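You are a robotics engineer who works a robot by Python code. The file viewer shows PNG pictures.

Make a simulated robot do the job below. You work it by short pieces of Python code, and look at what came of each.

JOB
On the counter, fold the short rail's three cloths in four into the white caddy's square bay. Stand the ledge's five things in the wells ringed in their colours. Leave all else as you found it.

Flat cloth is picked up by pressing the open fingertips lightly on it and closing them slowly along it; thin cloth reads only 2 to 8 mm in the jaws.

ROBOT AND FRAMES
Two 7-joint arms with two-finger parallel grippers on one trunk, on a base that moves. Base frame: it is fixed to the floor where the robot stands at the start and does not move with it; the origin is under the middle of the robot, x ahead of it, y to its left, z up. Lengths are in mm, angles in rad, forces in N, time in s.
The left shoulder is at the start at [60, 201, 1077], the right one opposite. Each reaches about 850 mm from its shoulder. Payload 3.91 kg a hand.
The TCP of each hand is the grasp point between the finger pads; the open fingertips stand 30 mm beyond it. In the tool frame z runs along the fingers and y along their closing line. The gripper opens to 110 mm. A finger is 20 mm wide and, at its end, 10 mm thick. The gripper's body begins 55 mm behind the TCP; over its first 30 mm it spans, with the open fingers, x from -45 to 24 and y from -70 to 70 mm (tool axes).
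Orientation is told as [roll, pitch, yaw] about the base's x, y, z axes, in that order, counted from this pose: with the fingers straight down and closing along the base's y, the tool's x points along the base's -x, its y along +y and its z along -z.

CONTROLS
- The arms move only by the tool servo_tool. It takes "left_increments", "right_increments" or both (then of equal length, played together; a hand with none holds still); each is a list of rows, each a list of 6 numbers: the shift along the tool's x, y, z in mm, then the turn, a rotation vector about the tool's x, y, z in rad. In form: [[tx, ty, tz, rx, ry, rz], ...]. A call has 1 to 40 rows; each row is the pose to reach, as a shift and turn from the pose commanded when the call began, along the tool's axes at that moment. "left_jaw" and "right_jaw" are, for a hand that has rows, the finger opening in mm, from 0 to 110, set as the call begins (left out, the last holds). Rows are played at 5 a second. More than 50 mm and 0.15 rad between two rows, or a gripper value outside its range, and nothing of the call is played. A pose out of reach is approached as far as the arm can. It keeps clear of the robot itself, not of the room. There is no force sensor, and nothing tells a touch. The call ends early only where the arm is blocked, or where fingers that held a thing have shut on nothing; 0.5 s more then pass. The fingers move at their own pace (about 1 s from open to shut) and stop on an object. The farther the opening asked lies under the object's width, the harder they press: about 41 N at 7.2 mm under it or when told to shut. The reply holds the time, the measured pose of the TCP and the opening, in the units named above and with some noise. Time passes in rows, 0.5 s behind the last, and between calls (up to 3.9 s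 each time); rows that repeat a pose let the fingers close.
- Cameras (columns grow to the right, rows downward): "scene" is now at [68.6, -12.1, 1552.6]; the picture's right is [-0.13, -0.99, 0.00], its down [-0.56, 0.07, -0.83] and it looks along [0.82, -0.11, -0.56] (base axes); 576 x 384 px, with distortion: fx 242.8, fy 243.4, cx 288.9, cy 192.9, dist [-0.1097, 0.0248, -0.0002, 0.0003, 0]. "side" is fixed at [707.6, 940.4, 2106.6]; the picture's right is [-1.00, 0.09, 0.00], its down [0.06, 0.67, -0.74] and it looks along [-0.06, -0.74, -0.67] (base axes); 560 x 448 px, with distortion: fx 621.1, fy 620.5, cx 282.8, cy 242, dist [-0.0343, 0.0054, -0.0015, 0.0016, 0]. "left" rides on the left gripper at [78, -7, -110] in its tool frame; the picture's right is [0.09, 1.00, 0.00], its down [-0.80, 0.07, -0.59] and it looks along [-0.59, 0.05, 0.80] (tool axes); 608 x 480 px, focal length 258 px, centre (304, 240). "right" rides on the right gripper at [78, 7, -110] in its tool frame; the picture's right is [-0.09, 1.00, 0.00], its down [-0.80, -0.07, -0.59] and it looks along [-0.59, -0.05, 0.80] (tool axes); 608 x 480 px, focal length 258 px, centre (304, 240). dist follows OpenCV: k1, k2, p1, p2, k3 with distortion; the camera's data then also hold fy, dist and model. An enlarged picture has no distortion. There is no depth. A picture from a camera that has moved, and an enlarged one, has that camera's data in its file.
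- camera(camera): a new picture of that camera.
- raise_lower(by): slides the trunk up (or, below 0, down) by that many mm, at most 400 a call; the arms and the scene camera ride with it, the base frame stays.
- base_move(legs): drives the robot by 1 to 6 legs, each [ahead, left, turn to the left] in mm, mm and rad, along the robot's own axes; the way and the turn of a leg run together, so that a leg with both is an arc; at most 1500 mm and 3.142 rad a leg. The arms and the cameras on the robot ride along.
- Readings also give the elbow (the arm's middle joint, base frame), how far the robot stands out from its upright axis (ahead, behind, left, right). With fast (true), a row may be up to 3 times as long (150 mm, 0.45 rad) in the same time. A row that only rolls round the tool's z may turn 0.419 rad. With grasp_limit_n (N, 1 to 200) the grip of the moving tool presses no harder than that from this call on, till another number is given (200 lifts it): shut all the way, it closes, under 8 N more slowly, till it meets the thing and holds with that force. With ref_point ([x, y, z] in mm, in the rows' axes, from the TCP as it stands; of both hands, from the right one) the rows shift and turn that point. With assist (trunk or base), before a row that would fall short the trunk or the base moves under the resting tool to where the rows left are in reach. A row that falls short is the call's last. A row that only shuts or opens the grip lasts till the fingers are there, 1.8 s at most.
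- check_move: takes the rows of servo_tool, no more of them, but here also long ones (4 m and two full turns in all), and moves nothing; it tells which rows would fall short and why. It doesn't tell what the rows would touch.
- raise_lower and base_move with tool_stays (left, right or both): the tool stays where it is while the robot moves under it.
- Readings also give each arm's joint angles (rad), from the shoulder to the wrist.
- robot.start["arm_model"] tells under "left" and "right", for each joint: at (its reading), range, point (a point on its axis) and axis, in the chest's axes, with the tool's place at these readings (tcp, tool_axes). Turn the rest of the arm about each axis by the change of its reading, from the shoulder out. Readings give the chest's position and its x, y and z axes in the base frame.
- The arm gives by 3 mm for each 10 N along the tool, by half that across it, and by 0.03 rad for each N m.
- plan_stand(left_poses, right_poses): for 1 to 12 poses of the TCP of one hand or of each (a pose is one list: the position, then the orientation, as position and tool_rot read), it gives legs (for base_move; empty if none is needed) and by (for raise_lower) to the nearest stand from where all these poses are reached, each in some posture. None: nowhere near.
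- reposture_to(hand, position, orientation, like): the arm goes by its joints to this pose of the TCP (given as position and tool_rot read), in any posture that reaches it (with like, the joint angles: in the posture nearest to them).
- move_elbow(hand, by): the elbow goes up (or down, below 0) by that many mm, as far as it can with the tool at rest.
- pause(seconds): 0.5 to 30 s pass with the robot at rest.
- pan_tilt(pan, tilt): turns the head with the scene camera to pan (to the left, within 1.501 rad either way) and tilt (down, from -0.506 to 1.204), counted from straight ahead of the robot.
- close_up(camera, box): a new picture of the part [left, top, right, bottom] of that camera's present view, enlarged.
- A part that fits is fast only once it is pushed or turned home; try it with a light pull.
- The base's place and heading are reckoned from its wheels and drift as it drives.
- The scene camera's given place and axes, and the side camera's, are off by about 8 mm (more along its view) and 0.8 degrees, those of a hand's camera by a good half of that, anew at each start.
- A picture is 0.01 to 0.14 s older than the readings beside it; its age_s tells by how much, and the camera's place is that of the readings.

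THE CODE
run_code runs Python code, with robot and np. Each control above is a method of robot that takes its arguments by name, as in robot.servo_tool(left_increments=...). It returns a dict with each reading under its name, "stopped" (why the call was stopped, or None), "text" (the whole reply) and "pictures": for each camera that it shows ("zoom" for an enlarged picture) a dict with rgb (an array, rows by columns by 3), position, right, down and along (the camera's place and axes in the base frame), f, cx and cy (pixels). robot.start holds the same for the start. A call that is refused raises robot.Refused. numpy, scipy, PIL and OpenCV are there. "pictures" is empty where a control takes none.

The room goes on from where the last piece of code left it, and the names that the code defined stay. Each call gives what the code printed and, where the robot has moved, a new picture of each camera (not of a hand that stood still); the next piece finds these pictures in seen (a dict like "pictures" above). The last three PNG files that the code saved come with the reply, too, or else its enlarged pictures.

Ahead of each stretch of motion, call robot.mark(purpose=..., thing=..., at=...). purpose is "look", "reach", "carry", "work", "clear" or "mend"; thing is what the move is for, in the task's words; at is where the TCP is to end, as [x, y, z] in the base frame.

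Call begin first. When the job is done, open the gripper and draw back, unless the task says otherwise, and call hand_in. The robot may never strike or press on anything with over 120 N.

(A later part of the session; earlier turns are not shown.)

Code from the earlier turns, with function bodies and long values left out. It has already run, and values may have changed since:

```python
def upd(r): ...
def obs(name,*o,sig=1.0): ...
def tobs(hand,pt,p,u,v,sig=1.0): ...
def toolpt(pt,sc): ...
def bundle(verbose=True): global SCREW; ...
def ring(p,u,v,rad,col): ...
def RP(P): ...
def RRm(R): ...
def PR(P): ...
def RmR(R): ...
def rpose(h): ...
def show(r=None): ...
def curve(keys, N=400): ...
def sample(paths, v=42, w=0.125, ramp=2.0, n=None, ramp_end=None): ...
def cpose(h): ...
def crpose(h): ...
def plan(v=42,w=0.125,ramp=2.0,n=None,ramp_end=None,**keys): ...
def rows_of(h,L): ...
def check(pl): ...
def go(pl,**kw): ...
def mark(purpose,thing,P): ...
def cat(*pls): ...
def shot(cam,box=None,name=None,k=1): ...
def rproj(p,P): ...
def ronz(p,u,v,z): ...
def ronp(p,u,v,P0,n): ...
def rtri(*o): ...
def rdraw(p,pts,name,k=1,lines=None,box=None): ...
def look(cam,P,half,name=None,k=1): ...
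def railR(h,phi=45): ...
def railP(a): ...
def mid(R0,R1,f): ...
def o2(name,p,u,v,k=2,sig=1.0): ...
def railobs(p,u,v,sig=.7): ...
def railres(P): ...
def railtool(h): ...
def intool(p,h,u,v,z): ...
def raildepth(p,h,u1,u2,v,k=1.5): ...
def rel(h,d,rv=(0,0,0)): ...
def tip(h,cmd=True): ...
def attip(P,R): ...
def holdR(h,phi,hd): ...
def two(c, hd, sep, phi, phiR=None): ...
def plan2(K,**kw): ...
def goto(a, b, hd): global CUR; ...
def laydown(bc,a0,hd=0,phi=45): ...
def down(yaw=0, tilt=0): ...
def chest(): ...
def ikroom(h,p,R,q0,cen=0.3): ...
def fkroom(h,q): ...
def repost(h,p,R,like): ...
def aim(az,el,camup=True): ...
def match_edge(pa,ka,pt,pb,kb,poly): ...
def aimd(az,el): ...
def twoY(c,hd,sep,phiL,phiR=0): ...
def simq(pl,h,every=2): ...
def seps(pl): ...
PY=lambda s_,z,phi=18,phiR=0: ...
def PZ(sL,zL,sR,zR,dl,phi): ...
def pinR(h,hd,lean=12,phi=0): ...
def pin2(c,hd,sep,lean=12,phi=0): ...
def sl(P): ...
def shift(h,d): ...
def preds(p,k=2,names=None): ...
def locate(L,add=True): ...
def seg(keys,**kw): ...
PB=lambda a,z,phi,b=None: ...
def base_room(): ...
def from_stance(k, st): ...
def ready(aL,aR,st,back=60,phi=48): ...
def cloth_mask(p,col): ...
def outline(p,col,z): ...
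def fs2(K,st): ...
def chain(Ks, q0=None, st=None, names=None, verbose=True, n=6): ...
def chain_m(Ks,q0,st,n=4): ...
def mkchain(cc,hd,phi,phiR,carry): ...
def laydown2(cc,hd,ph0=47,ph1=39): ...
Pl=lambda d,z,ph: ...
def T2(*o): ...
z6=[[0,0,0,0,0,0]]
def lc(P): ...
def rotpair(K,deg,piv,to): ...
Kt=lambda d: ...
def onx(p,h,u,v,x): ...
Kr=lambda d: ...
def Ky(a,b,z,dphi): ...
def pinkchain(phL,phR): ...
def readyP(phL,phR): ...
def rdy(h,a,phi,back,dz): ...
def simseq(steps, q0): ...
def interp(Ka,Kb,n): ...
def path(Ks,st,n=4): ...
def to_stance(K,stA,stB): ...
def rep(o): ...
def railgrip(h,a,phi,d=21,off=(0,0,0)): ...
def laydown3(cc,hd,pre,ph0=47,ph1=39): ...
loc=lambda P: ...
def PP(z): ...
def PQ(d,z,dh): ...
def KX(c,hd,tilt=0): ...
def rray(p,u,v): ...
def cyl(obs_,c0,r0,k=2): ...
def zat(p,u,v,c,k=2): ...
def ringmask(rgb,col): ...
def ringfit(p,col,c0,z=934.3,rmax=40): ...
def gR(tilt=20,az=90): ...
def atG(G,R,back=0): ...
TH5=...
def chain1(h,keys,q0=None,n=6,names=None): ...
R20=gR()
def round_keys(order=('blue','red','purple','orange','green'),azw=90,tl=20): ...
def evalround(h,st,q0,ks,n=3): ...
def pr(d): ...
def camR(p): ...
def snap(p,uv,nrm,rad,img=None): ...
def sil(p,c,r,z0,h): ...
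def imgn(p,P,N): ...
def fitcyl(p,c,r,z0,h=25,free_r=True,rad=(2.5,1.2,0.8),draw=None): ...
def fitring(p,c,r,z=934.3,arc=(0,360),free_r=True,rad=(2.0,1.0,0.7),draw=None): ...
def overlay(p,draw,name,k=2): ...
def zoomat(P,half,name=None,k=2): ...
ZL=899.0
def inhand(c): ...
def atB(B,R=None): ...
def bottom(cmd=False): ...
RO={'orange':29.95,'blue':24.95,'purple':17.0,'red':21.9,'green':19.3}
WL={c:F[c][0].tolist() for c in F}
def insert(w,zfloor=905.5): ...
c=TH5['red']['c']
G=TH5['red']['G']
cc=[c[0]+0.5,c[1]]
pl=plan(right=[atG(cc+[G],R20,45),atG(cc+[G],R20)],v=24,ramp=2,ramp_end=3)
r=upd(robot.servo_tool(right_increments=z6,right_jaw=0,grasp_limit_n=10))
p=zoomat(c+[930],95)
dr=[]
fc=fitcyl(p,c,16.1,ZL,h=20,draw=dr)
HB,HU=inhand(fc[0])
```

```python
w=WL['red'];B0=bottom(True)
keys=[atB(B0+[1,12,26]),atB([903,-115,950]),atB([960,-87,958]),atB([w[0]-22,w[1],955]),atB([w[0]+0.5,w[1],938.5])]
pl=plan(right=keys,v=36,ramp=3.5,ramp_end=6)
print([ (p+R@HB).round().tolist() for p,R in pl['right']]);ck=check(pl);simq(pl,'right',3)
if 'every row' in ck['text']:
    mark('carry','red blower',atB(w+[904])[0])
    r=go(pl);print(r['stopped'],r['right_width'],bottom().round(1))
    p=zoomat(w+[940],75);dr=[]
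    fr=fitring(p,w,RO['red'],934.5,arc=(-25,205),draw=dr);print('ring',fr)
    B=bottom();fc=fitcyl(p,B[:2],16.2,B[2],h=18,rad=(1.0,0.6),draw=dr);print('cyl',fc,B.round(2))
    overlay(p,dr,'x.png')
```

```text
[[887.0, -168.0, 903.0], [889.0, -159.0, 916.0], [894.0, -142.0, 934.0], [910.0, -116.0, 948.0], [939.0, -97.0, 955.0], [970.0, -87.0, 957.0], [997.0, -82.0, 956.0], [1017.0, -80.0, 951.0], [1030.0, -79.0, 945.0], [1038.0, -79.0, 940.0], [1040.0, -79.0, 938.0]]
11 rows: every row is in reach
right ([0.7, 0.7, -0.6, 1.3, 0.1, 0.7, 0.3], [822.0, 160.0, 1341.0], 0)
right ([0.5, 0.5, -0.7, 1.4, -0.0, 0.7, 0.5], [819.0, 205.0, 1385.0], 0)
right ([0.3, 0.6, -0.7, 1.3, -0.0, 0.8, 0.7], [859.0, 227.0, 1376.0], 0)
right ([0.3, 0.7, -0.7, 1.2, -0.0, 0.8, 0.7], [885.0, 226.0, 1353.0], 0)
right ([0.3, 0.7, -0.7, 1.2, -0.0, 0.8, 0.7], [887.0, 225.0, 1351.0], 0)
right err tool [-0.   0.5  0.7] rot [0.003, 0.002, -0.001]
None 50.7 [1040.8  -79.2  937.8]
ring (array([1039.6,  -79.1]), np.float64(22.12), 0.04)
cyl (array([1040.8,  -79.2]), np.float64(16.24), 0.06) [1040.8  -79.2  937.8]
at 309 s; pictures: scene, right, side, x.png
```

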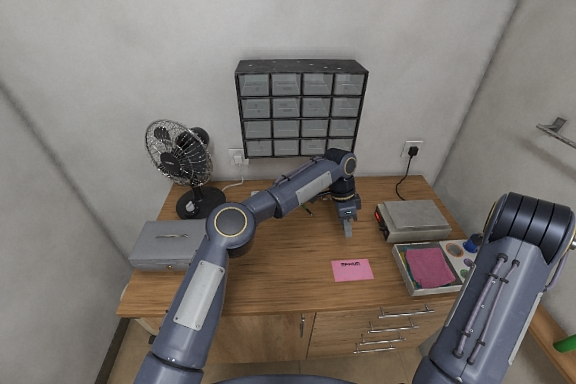

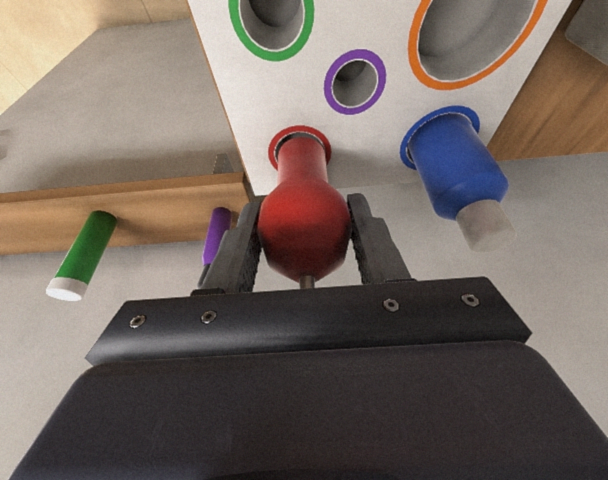

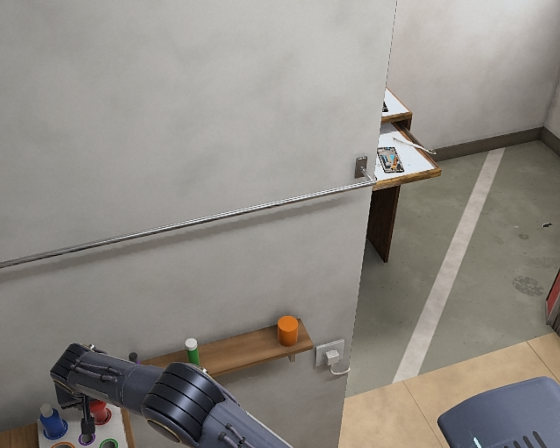

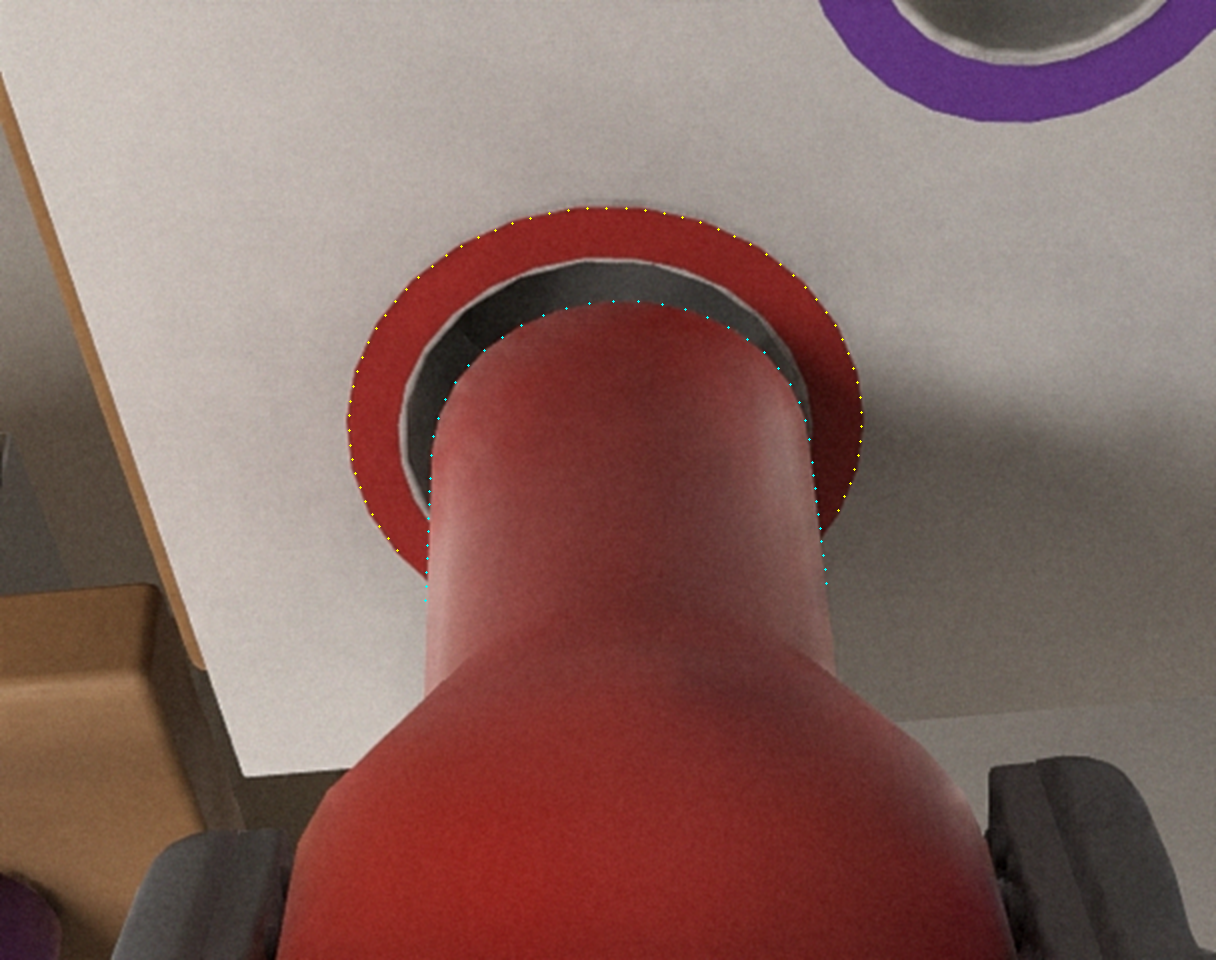

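```python
r,ok=insert([1039.7,-79.0],904);print(ok,r['stopped'],r['right_width'])
p=zoomat(w+[935],75);dr=[]
fr=fitring(p,w,RO['red'],934.5,arc=(20,160),draw=dr);print('ring',fr)
overlay(p,dr,'x.png')
```

```text
right err tool [-0.8 -0.   0.5] rot [0.003, 0.002, -0.001]
stage 1 [1039.1  -79.6  928.5]
right err tool [-0.4 -0.1  0.7] rot [0.003, 0.002, -0.001]
stage 2 [1039.1  -79.3  904.2]
True None 50.7
ring (array([1039.5,  -78.9]), np.float64(22.14), 0.03)
at 312 s; pictures: scene, right, side, x.png
```

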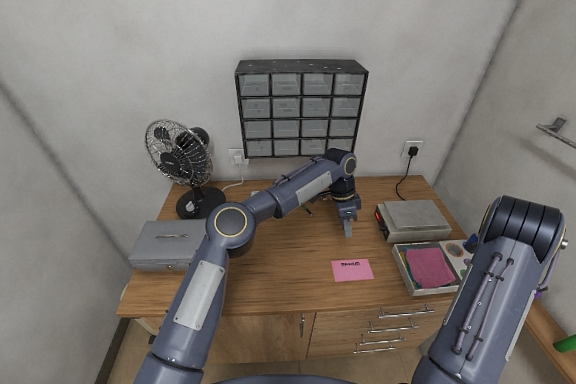

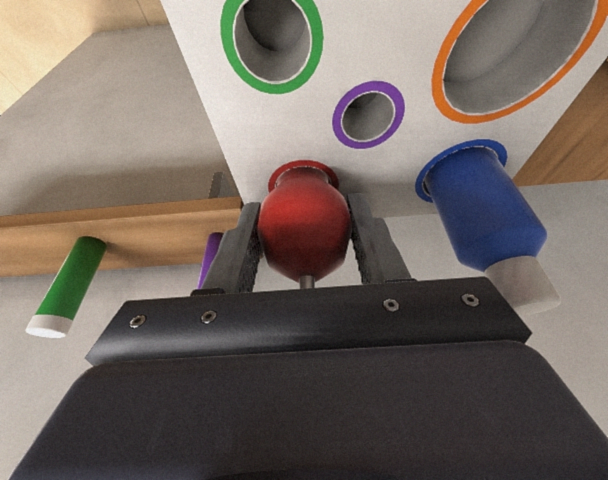

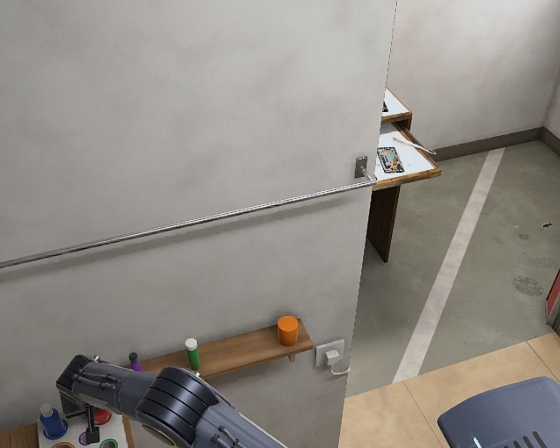

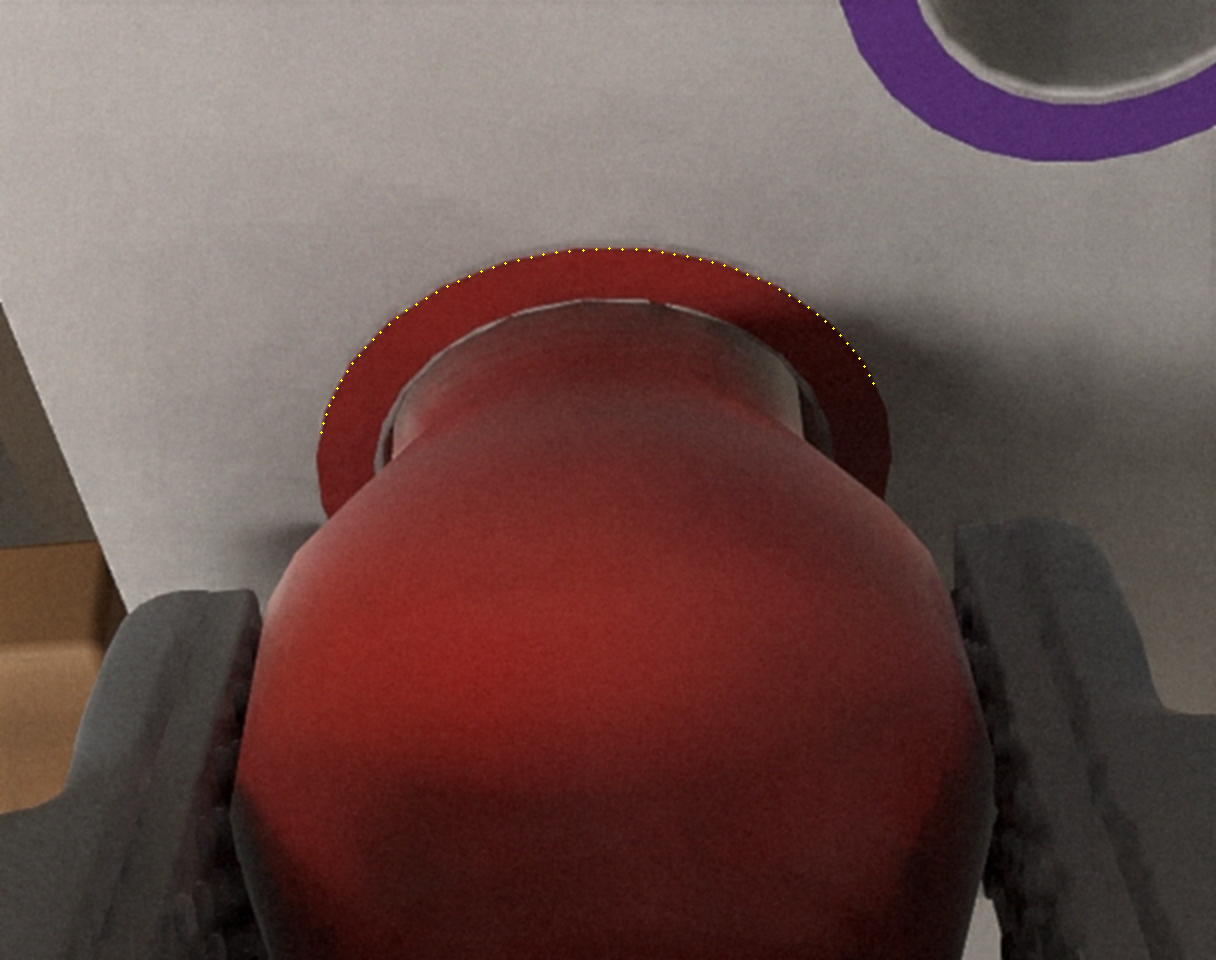

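```python
P0,R0=crpose('right');c=TH5['purple']['c'];G=TH5['purple']['G']
keys=[(P0-45*R0[:,2],R20),(P0-84*R0[:,2]+[-3,0,0],R20),(np.array([1000,-55,1066.]),R20),(np.array([960,-100,1060.]),R20),atG(c+[G],R20,84)]
pl=cat({'right':[(P0,R0)]*3},plan(right=keys,v=36,ramp=3,ramp_end=3)) if False else plan(right=keys,v=36,ramp=3,ramp_end=3)
pl={'right':[(P0,R0)]*3+list(pl['right'])}
print([p.round().tolist() for p,R in pl['right']]);ck=check(pl);simq(pl,'right',3)
if 'every row' in ck['text']:
    mark('reach','purple brush',atG(c+[G],R20)[0])
    r=go(pl,right_jaw=60);print(r['stopped'],r['right_width'],rpose('right')[0].round(1))
    p=zoomat(c+[940],70);dr=[]
    fc=fitcyl(p,c,11.2,ZL,h=40,draw=dr);print(fc)
    dr.append(np.array([rproj(p,np.r_[fc[0],z]+[s*11.2,0,0]) for z in range(940,995,5) for s in (-1,1)]))
    overlay(p,dr,'x.png')
```

```text
[[1039.0, -74.0, 978.0], [1039.0, -74.0, 978.0], [1039.0, -74.0, 978.0], [1039.0, -72.0, 983.0], [1039.0, -67.0, 998.0], [1039.0, -58.0, 1023.0], [1034.0, -48.0, 1052.0], [1007.0, -55.0, 1064.0], [982.0, -75.0, 1063.0], [964.0, -100.0, 1058.0], [953.0, -122.0, 1051.0], [947.0, -136.0, 1046.0], [945.0, -141.0, 1044.0]]
13 rows: every row is in reach
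right ([0.4, 0.8, -0.7, 1.2, -0.0, 0.7, 0.8], [896.0, 219.0, 1336.0], 0)
right ([0.3, 0.8, -0.7, 1.2, -0.0, 0.7, 0.8], [894.0, 221.0, 1340.0], 0)
right ([0.2, 0.6, -0.8, 1.3, -0.1, 0.8, 0.8], [868.0, 248.0, 1382.0], 0)
right ([0.4, 0.5, -0.7, 1.3, -0.0, 0.8, 0.6], [837.0, 221.0, 1387.0], 0)
right ([0.5, 0.6, -0.7, 1.2, 0.0, 0.8, 0.5], [837.0, 193.0, 1364.0], 0)
right err tool [-0.5 -0.7  0.1] rot [0.004, 0.003, -0.001]
None 59.7 [ 944.7 -141.3 1044.1]
(array([ 945. , -174.7]), np.float64(11.15), 0.04)
at 316 s; pictures: scene, right, side, x.png
```

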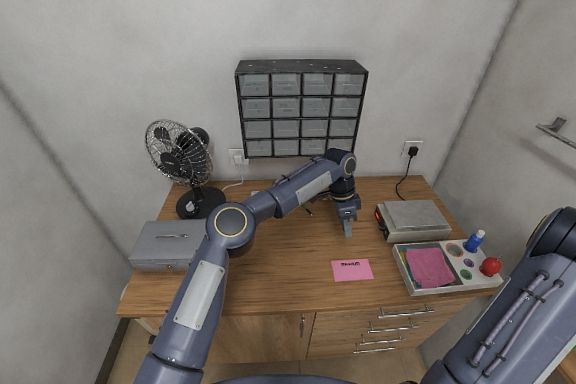

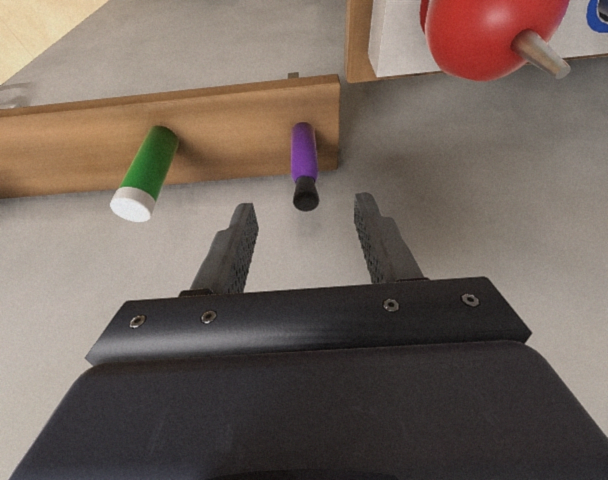

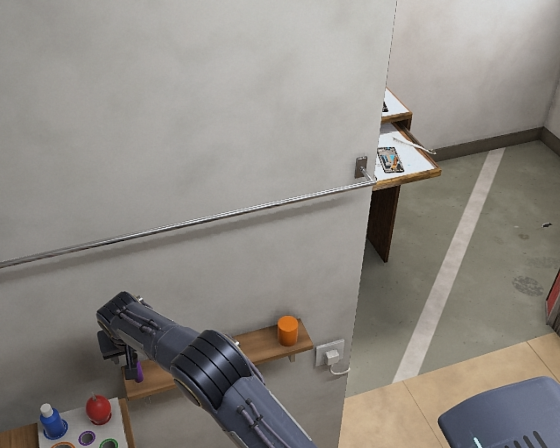

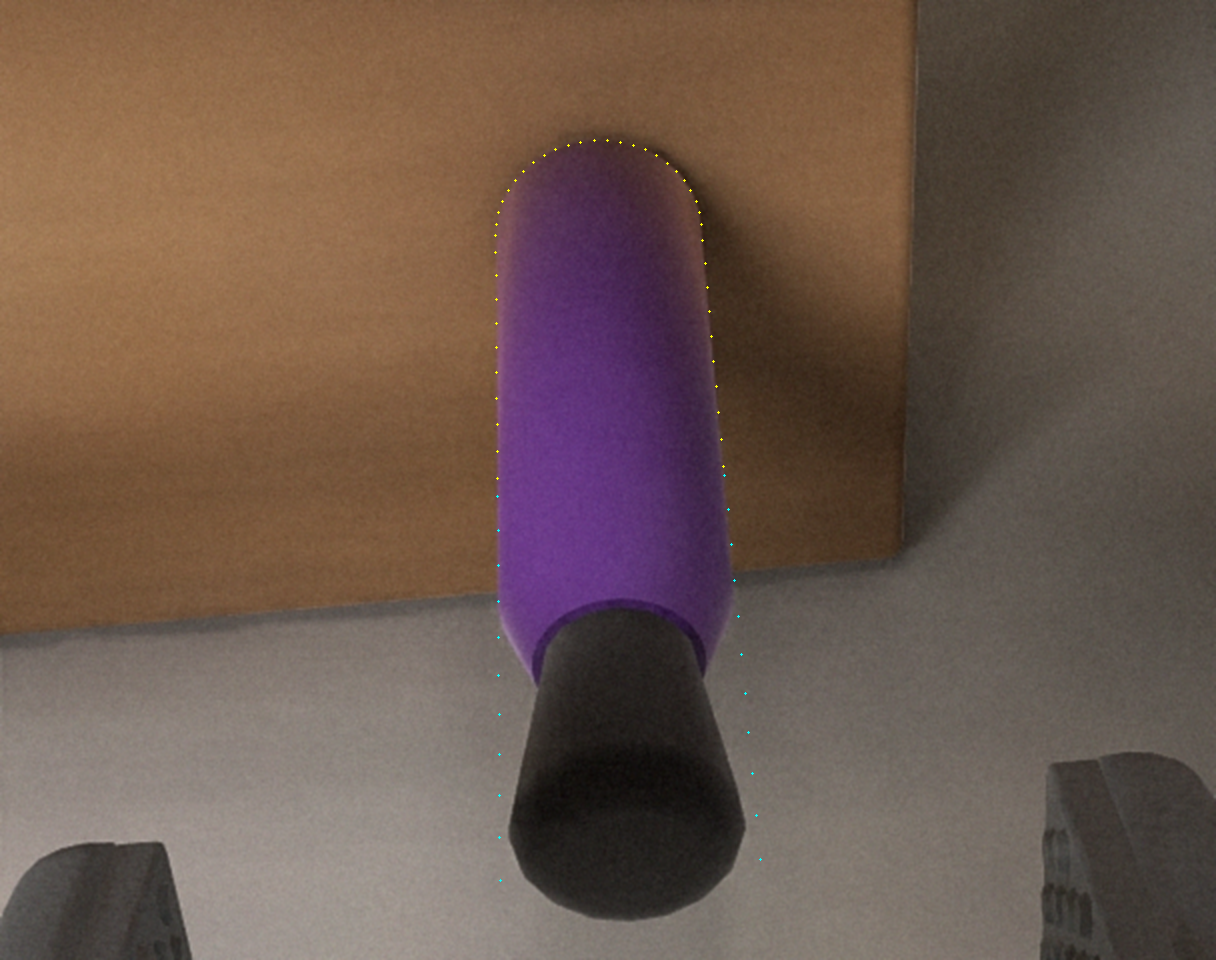

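```python
c=[945.0,-174.7];cc=[945.5,-174.3]
pl=plan(right=[atG(cc+[G],R20,45),atG(cc+[G],R20)],v=24,ramp=2,ramp_end=3)
r=go(pl,right_jaw=36);print(r['stopped'],r['right_width'],rpose('right')[0].round(1))
p=zoomat(c+[930],80);dr=[]
fc=fitcyl(p,c,11.2,ZL,h=30,draw=dr);print(fc);overlay(p,dr,'x.png')
```

```text
right err tool [-0.9 -0.5  0.5] rot [0.003, 0.004, 0.002]
None 35.7 [ 944.9 -170.2  964.9]
(array([ 944.8, -174.6]), np.float64(11.16), 0.03)
at 318 s; pictures: scene, right, side, x.png
```

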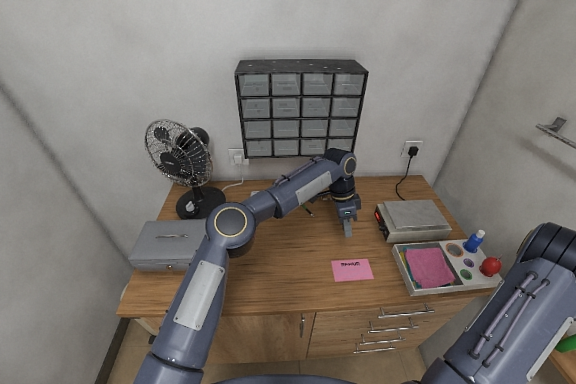

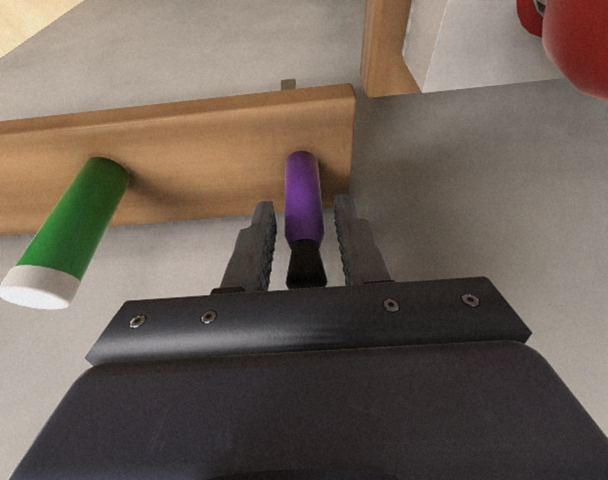

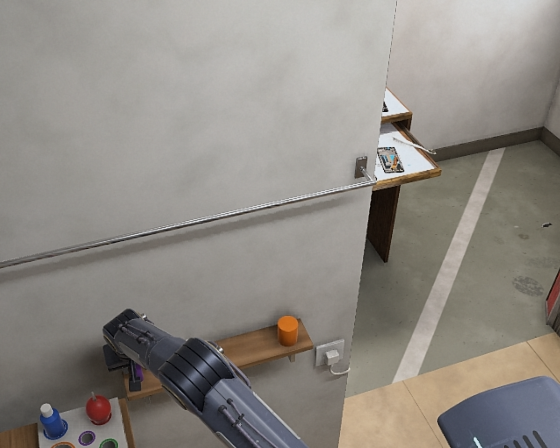

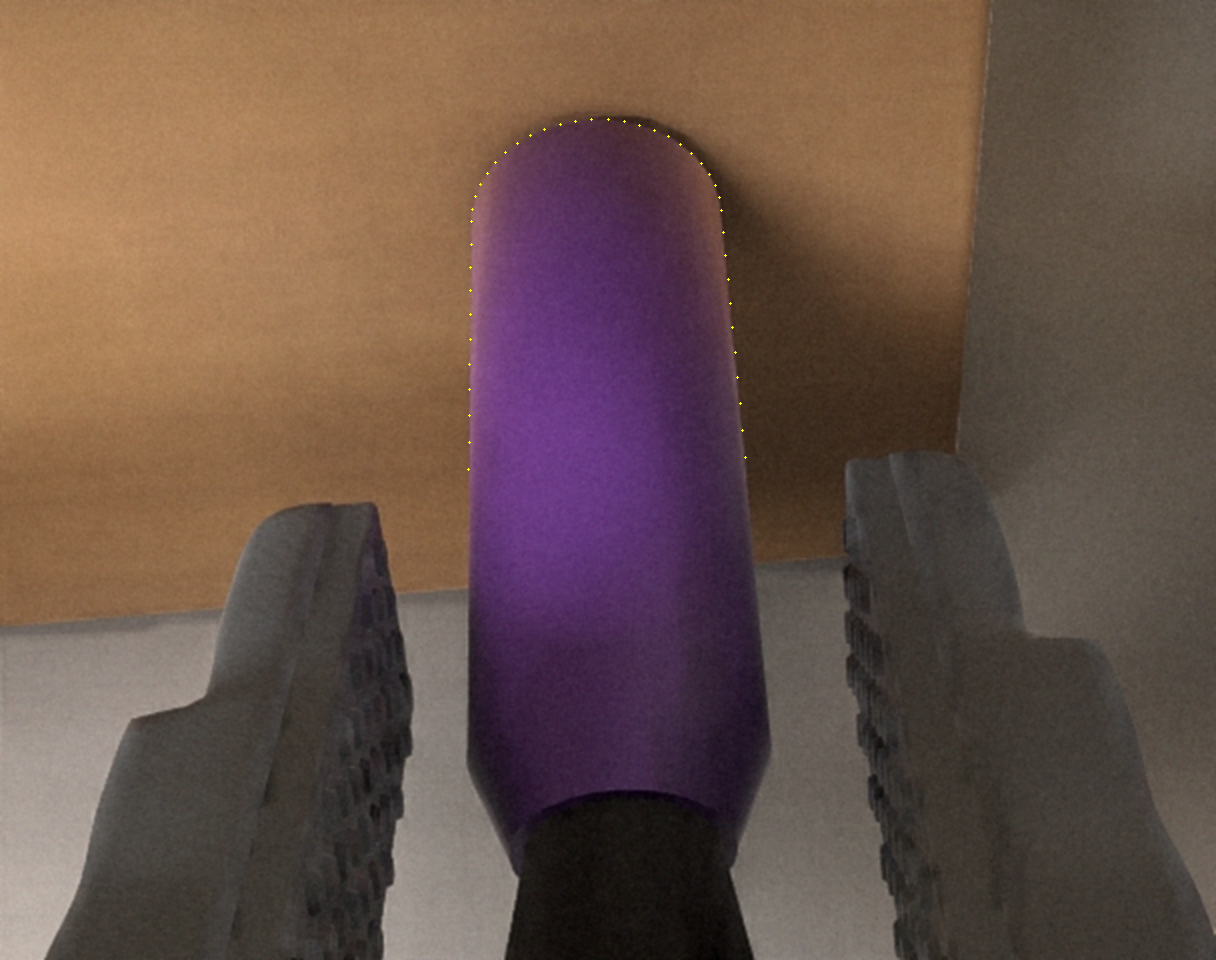

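```python
r=upd(robot.servo_tool(right_increments=z6,right_jaw=0,grasp_limit_n=12));print(r['right_width'])
p=zoomat(c+[930],80);dr=[]
fc=fitcyl(p,c,11.2,ZL,h=30,draw=dr);print(fc);overlay(p,dr,'x.png')
HB,HU=inhand(fc[0]);print(HB.round(1),HU.round(3),bottom(True).round(1))
w=WL['purple'];B0=bottom(True)
keys=[atB(B0+[1,12,26]),atB([954,-112,950]),atB([978,-48,960]),atB([1022,-22,960]),atB([1062,-29,953]),atB([w[0]-0.3,w[1],938.5])]
pl=plan(right=keys,v=36,ramp=3.5,ramp_end=6)
print([ (p+R@HB).round().tolist() for p,R in pl['right']]);ck=check(pl);simq(pl,'right',3)
```

```text
21.3
(array([ 945.2, -174.9]), np.float64(11.17), 0.03)
[17.1  0.1 63.6] [-0.3  0.  -0.9] [ 945.6 -174.9  899.5]
[[946.0, -173.0, 904.0], [947.0, -164.0, 917.0], [949.0, -145.0, 933.0], [955.0, -114.0, 947.0], [966.0, -81.0, 955.0], [983.0, -50.0, 959.0], [1008.0, -31.0, 960.0], [1034.0, -25.0, 958.0], [1054.0, -28.0, 953.0], [1066.0, -32.0, 946.0], [1073.0, -35.0, 941.0], [1075.0, -36.0, 938.0]]
12 rows: every row is in reach
right ([0.7, 0.8, -0.6, 1.1, 0.1, 0.7, 0.5], [854.0, 159.0, 1315.0], 0)
right ([0.5, 0.6, -0.7, 1.3, 0.0, 0.7, 0.6], [847.0, 205.0, 1368.0], 0)
right ([0.1, 0.6, -0.8, 1.5, -0.1, 0.7, 0.8], [862.0, 258.0, 1393.0], 0)
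right ([0.2, 0.7, -0.8, 1.3, -0.0, 0.8, 0.9], [899.0, 255.0, 1361.0], 0)
right ([0.2, 0.8, -0.8, 1.2, -0.0, 0.8, 0.9], [905.0, 251.0, 1351.0], 0)
at 319 s; pictures: scene, right, side, x.png
```

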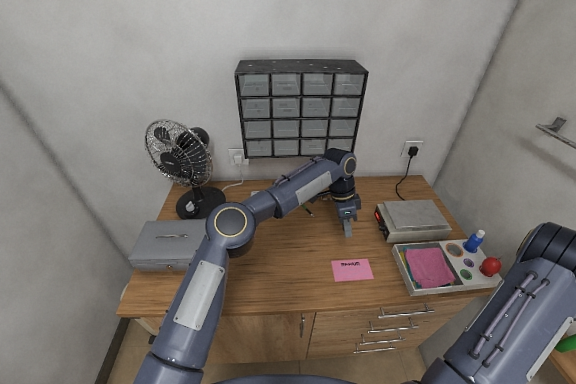

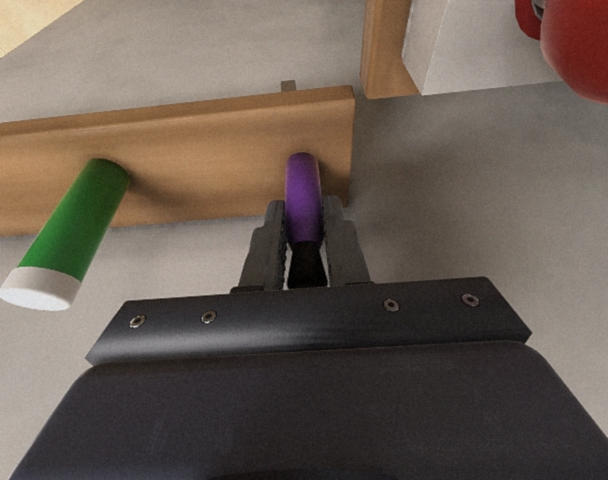

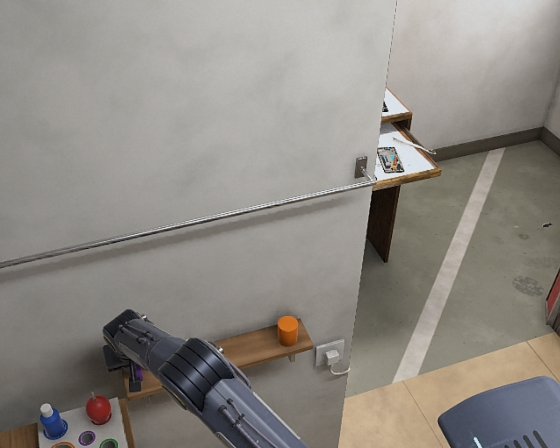

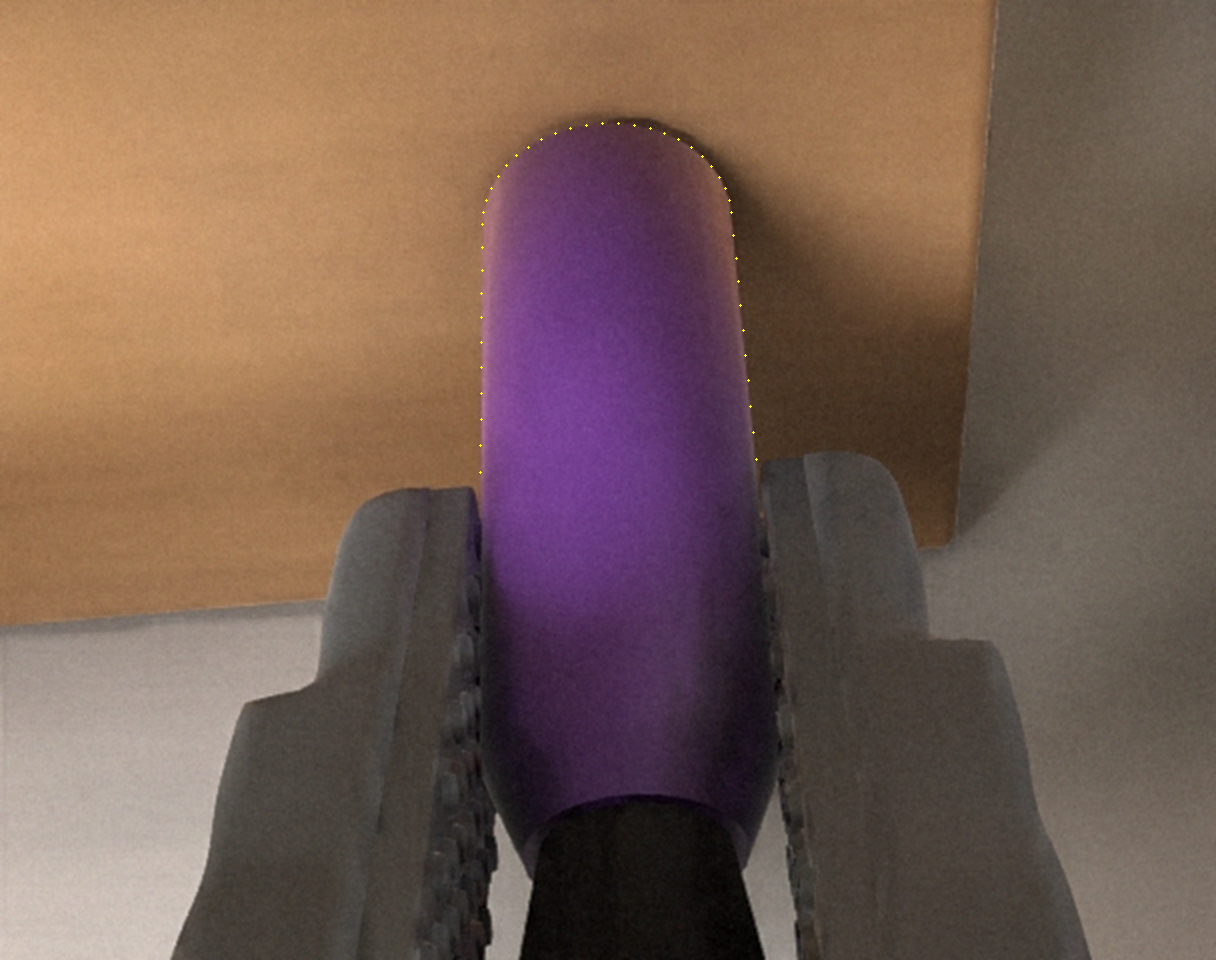

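```python
mark('carry','purple brush',atB(w+[904])[0])
r=go(pl);print(r['stopped'],r['right_width'],bottom().round(1))
p=zoomat(w+[940],65);dr=[]
fr=fitring(p,w,RO['purple'],934.5,arc=(-25,205),draw=dr);print('ring',fr)
B=bottom();fc=fitcyl(p,B[:2],11.17,B[2],h=28,rad=(1.0,0.6),draw=dr);print('cyl',fc,B.round(2))
overlay(p,dr,'x.png')
```

```text
right err tool [ 0.1 -0.3  0.2] rot [0.003, 0.002, 0.002]
None 21.0 [1074.2  -36.   938.3]
ring (array([1074.8,  -36. ]), np.float64(17.16), 0.02)
cyl (array([1074.2,  -35.6]), np.float64(11.09), 0.05) [1074.2  -36.   938.3]
at 322 s; pictures: scene, right, side, x.png
```

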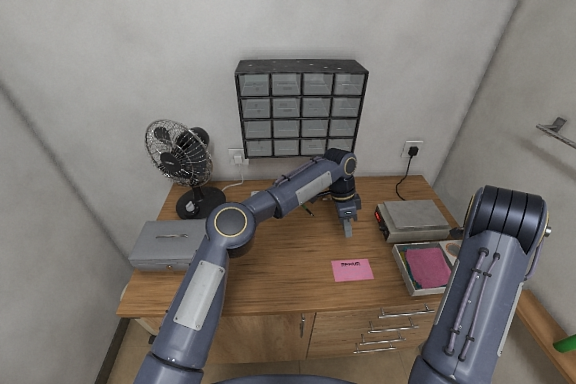

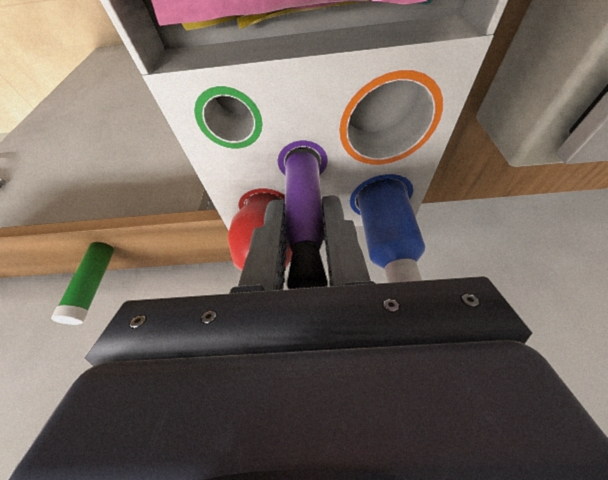

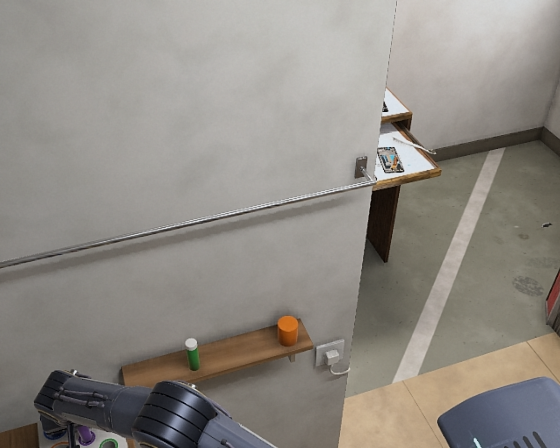

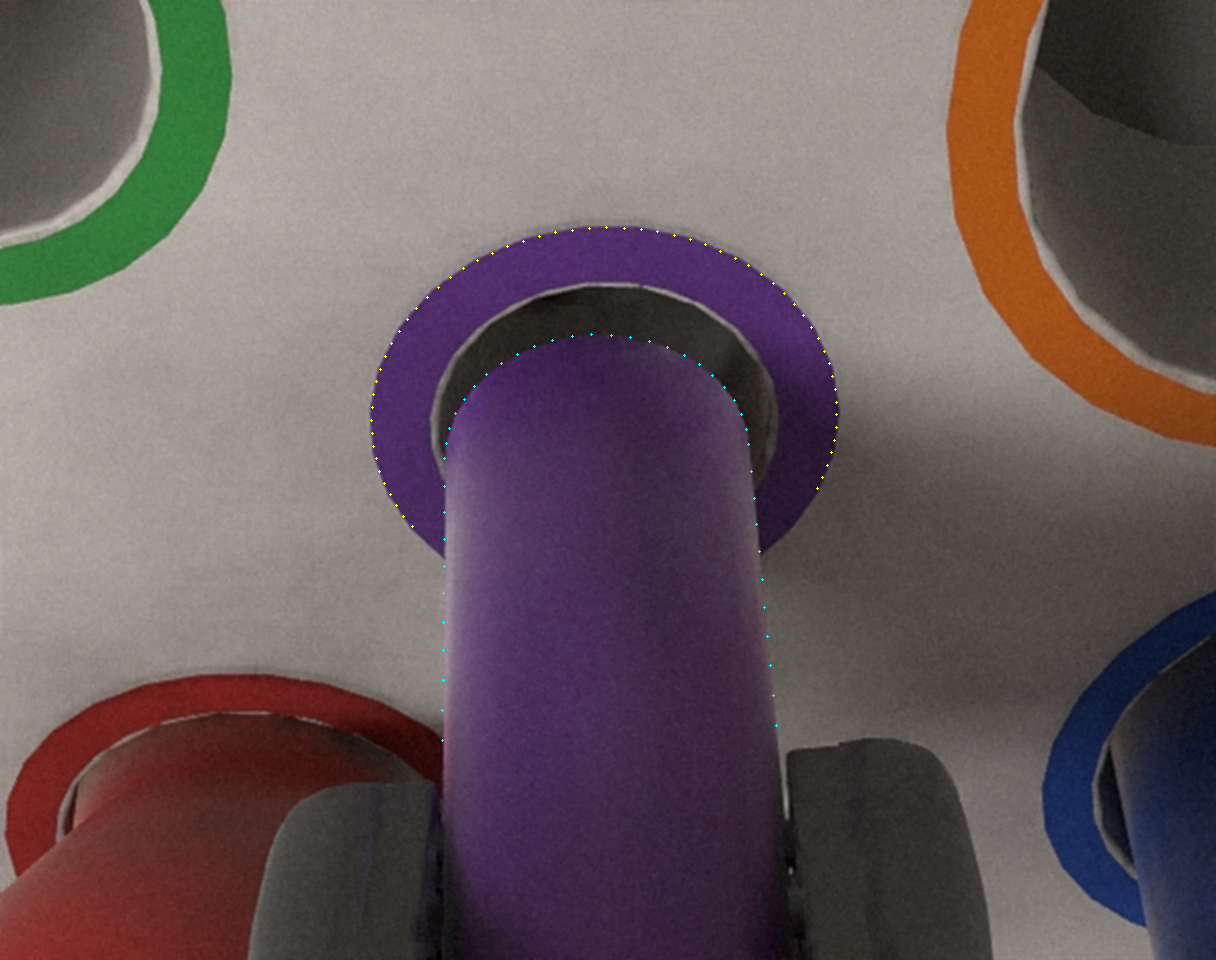

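```python
r,ok=insert([1074.9,-36.1],904);print(ok,r['stopped'],r['right_width'])
p=zoomat(w+[940],90);dr=[]
fr=fitring(p,w,RO['purple'],934.5,arc=(20,160),draw=dr);print('ring',fr)
overlay(p,dr,'x.png')
```

```text
right err tool [-0.9 -0.2  0.2] rot [0.001, 0.002, 0.002]
stage 1 [1075.2  -37.1  928.3]
right err tool [-0.2  0.1  0.3] rot [0.001, 0.002, 0.002]
stage 2 [1075.4  -36.4  904. ]
True None 21.0
ring (array([1074.7,  -36.1]), np.float64(17.12), 0.03)
at 325 s; pictures: scene, right, side, x.png
```

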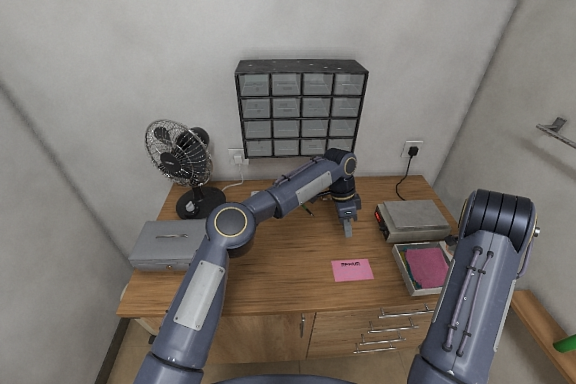

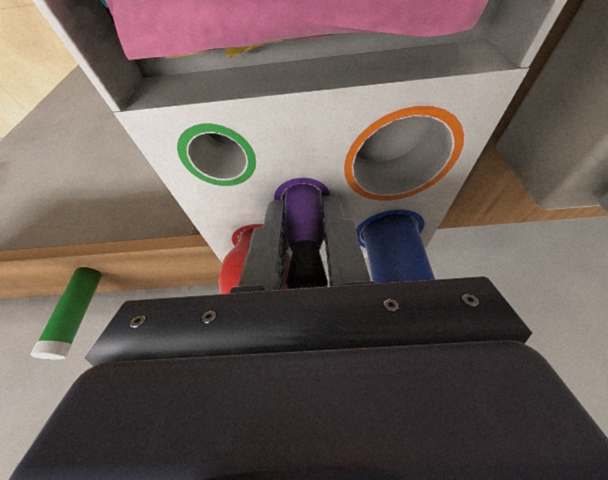

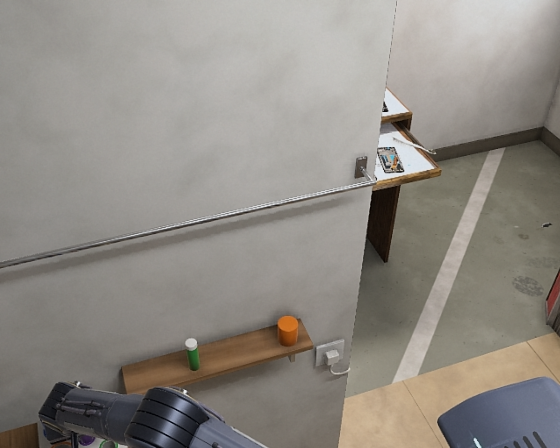

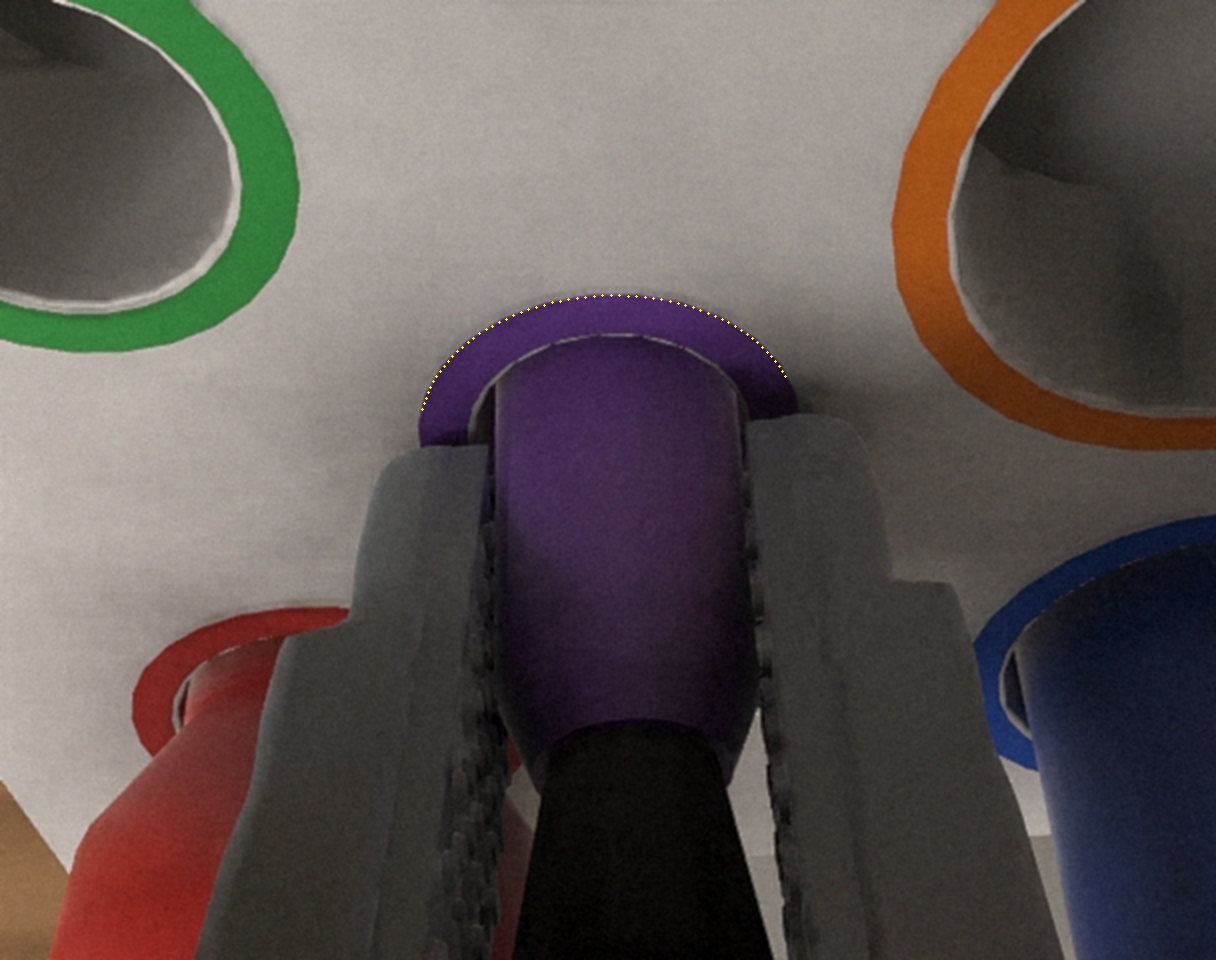

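```python
P0,R0=crpose('right');c=TH5['orange']['c'];G=TH5['orange']['G']
keys=[(P0-40*R0[:,2],R20),(P0-80*R0[:,2]+[-6,0,0],R20),(np.array([1000,-32,1066.]),R20),(np.array([850,-88,1066.]),R20),(np.array([700,-118,1058.]),R20),atG(c+[G],R20,84)]
pl=plan(right=keys,v=44,ramp=3.5,ramp_end=4)
pl={'right':[(P0,R0)]*3+list(pl['right'])}
print([p.round().tolist() for p,R in pl['right']]);ck=check(pl);simq(pl,'right',3)
if 'every row' in ck['text']:
    mark('reach','orange jar',atG(c+[G],R20)[0])
    r=go(pl,right_jaw=32);print(r['stopped'],r['right_width'],rpose('right')[0].round(1))
    p=zoomat(c+[930],80);dr=[]
    fc=fitcyl(p,c,24.15,ZL,h=30,draw=dr);print(fc)
    dr.append(np.array([rproj(p,np.r_[fc[0],z]+[s*24.15,0,0]) for z in range(935,965,5) for s in (-1,1)]))
    overlay(p,dr,'x.png')
```

```text
[[1075.0, -31.0, 970.0], [1075.0, -31.0, 970.0], [1075.0, -31.0, 970.0], [1075.0, -29.0, 975.0], [1075.0, -23.0, 992.0], [1073.0, -13.0, 1020.0], [1052.0, -11.0, 1049.0], [1015.0, -26.0, 1060.0], [977.0, -41.0, 1064.0], [938.0, -55.0, 1066.0], [899.0, -69.0, 1066.0], [860.0, -82.0, 1065.0], [820.0, -93.0, 1064.0], [780.0, -102.0, 1062.0], [740.0, -110.0, 1060.0], [699.0, -117.0, 1056.0], [659.0, -123.0, 1052.0], [624.0, -129.0, 1048.0], [598.0, -133.0, 1045.0], [583.0, -135.0, 1044.0], [578.0, -136.0, 1043.0]]
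21 rows: every row is in reach
right ([0.2, 0.8, -0.7, 1.2, -0.0, 0.7, 0.9], [917.0, 246.0, 1335.0], 0)
right ([0.2, 0.8, -0.7, 1.3, -0.0, 0.7, 0.9], [915.0, 248.0, 1338.0], 0)
right ([0.1, 0.6, -0.8, 1.4, -0.1, 0.8, 0.9], [876.0, 270.0, 1389.0], 0)
right ([0.2, 0.4, -0.8, 1.5, -0.1, 0.7, 0.7], [810.0, 251.0, 1418.0], 0)
right ([0.5, 0.3, -0.8, 1.6, -0.0, 0.7, 0.3], [760.0, 232.0, 1426.0], 0)
right ([0.9, 0.3, -0.7, 1.6, 0.3, 0.6, -0.2], [728.0, 212.0, 1421.0], 0)
right ([1.3, 0.3, -0.6, 1.5, 0.5, 0.7, -0.6], [705.0, 181.0, 1402.0], 0)
right ([1.3, 0.4, -0.6, 1.5, 0.6, 0.7, -0.6], [699.0, 174.0, 1396.0], 0)
right err tool [-0.1 -0.6  0.5] rot [0.003, 0.004, 0.0]
None 32.1 [ 577.4 -135.8 1042.6]
(array([ 578.4, -169.4]), np.float64(24.23), 0.04)
at 330 s; pictures: scene, right, side, x.png
```

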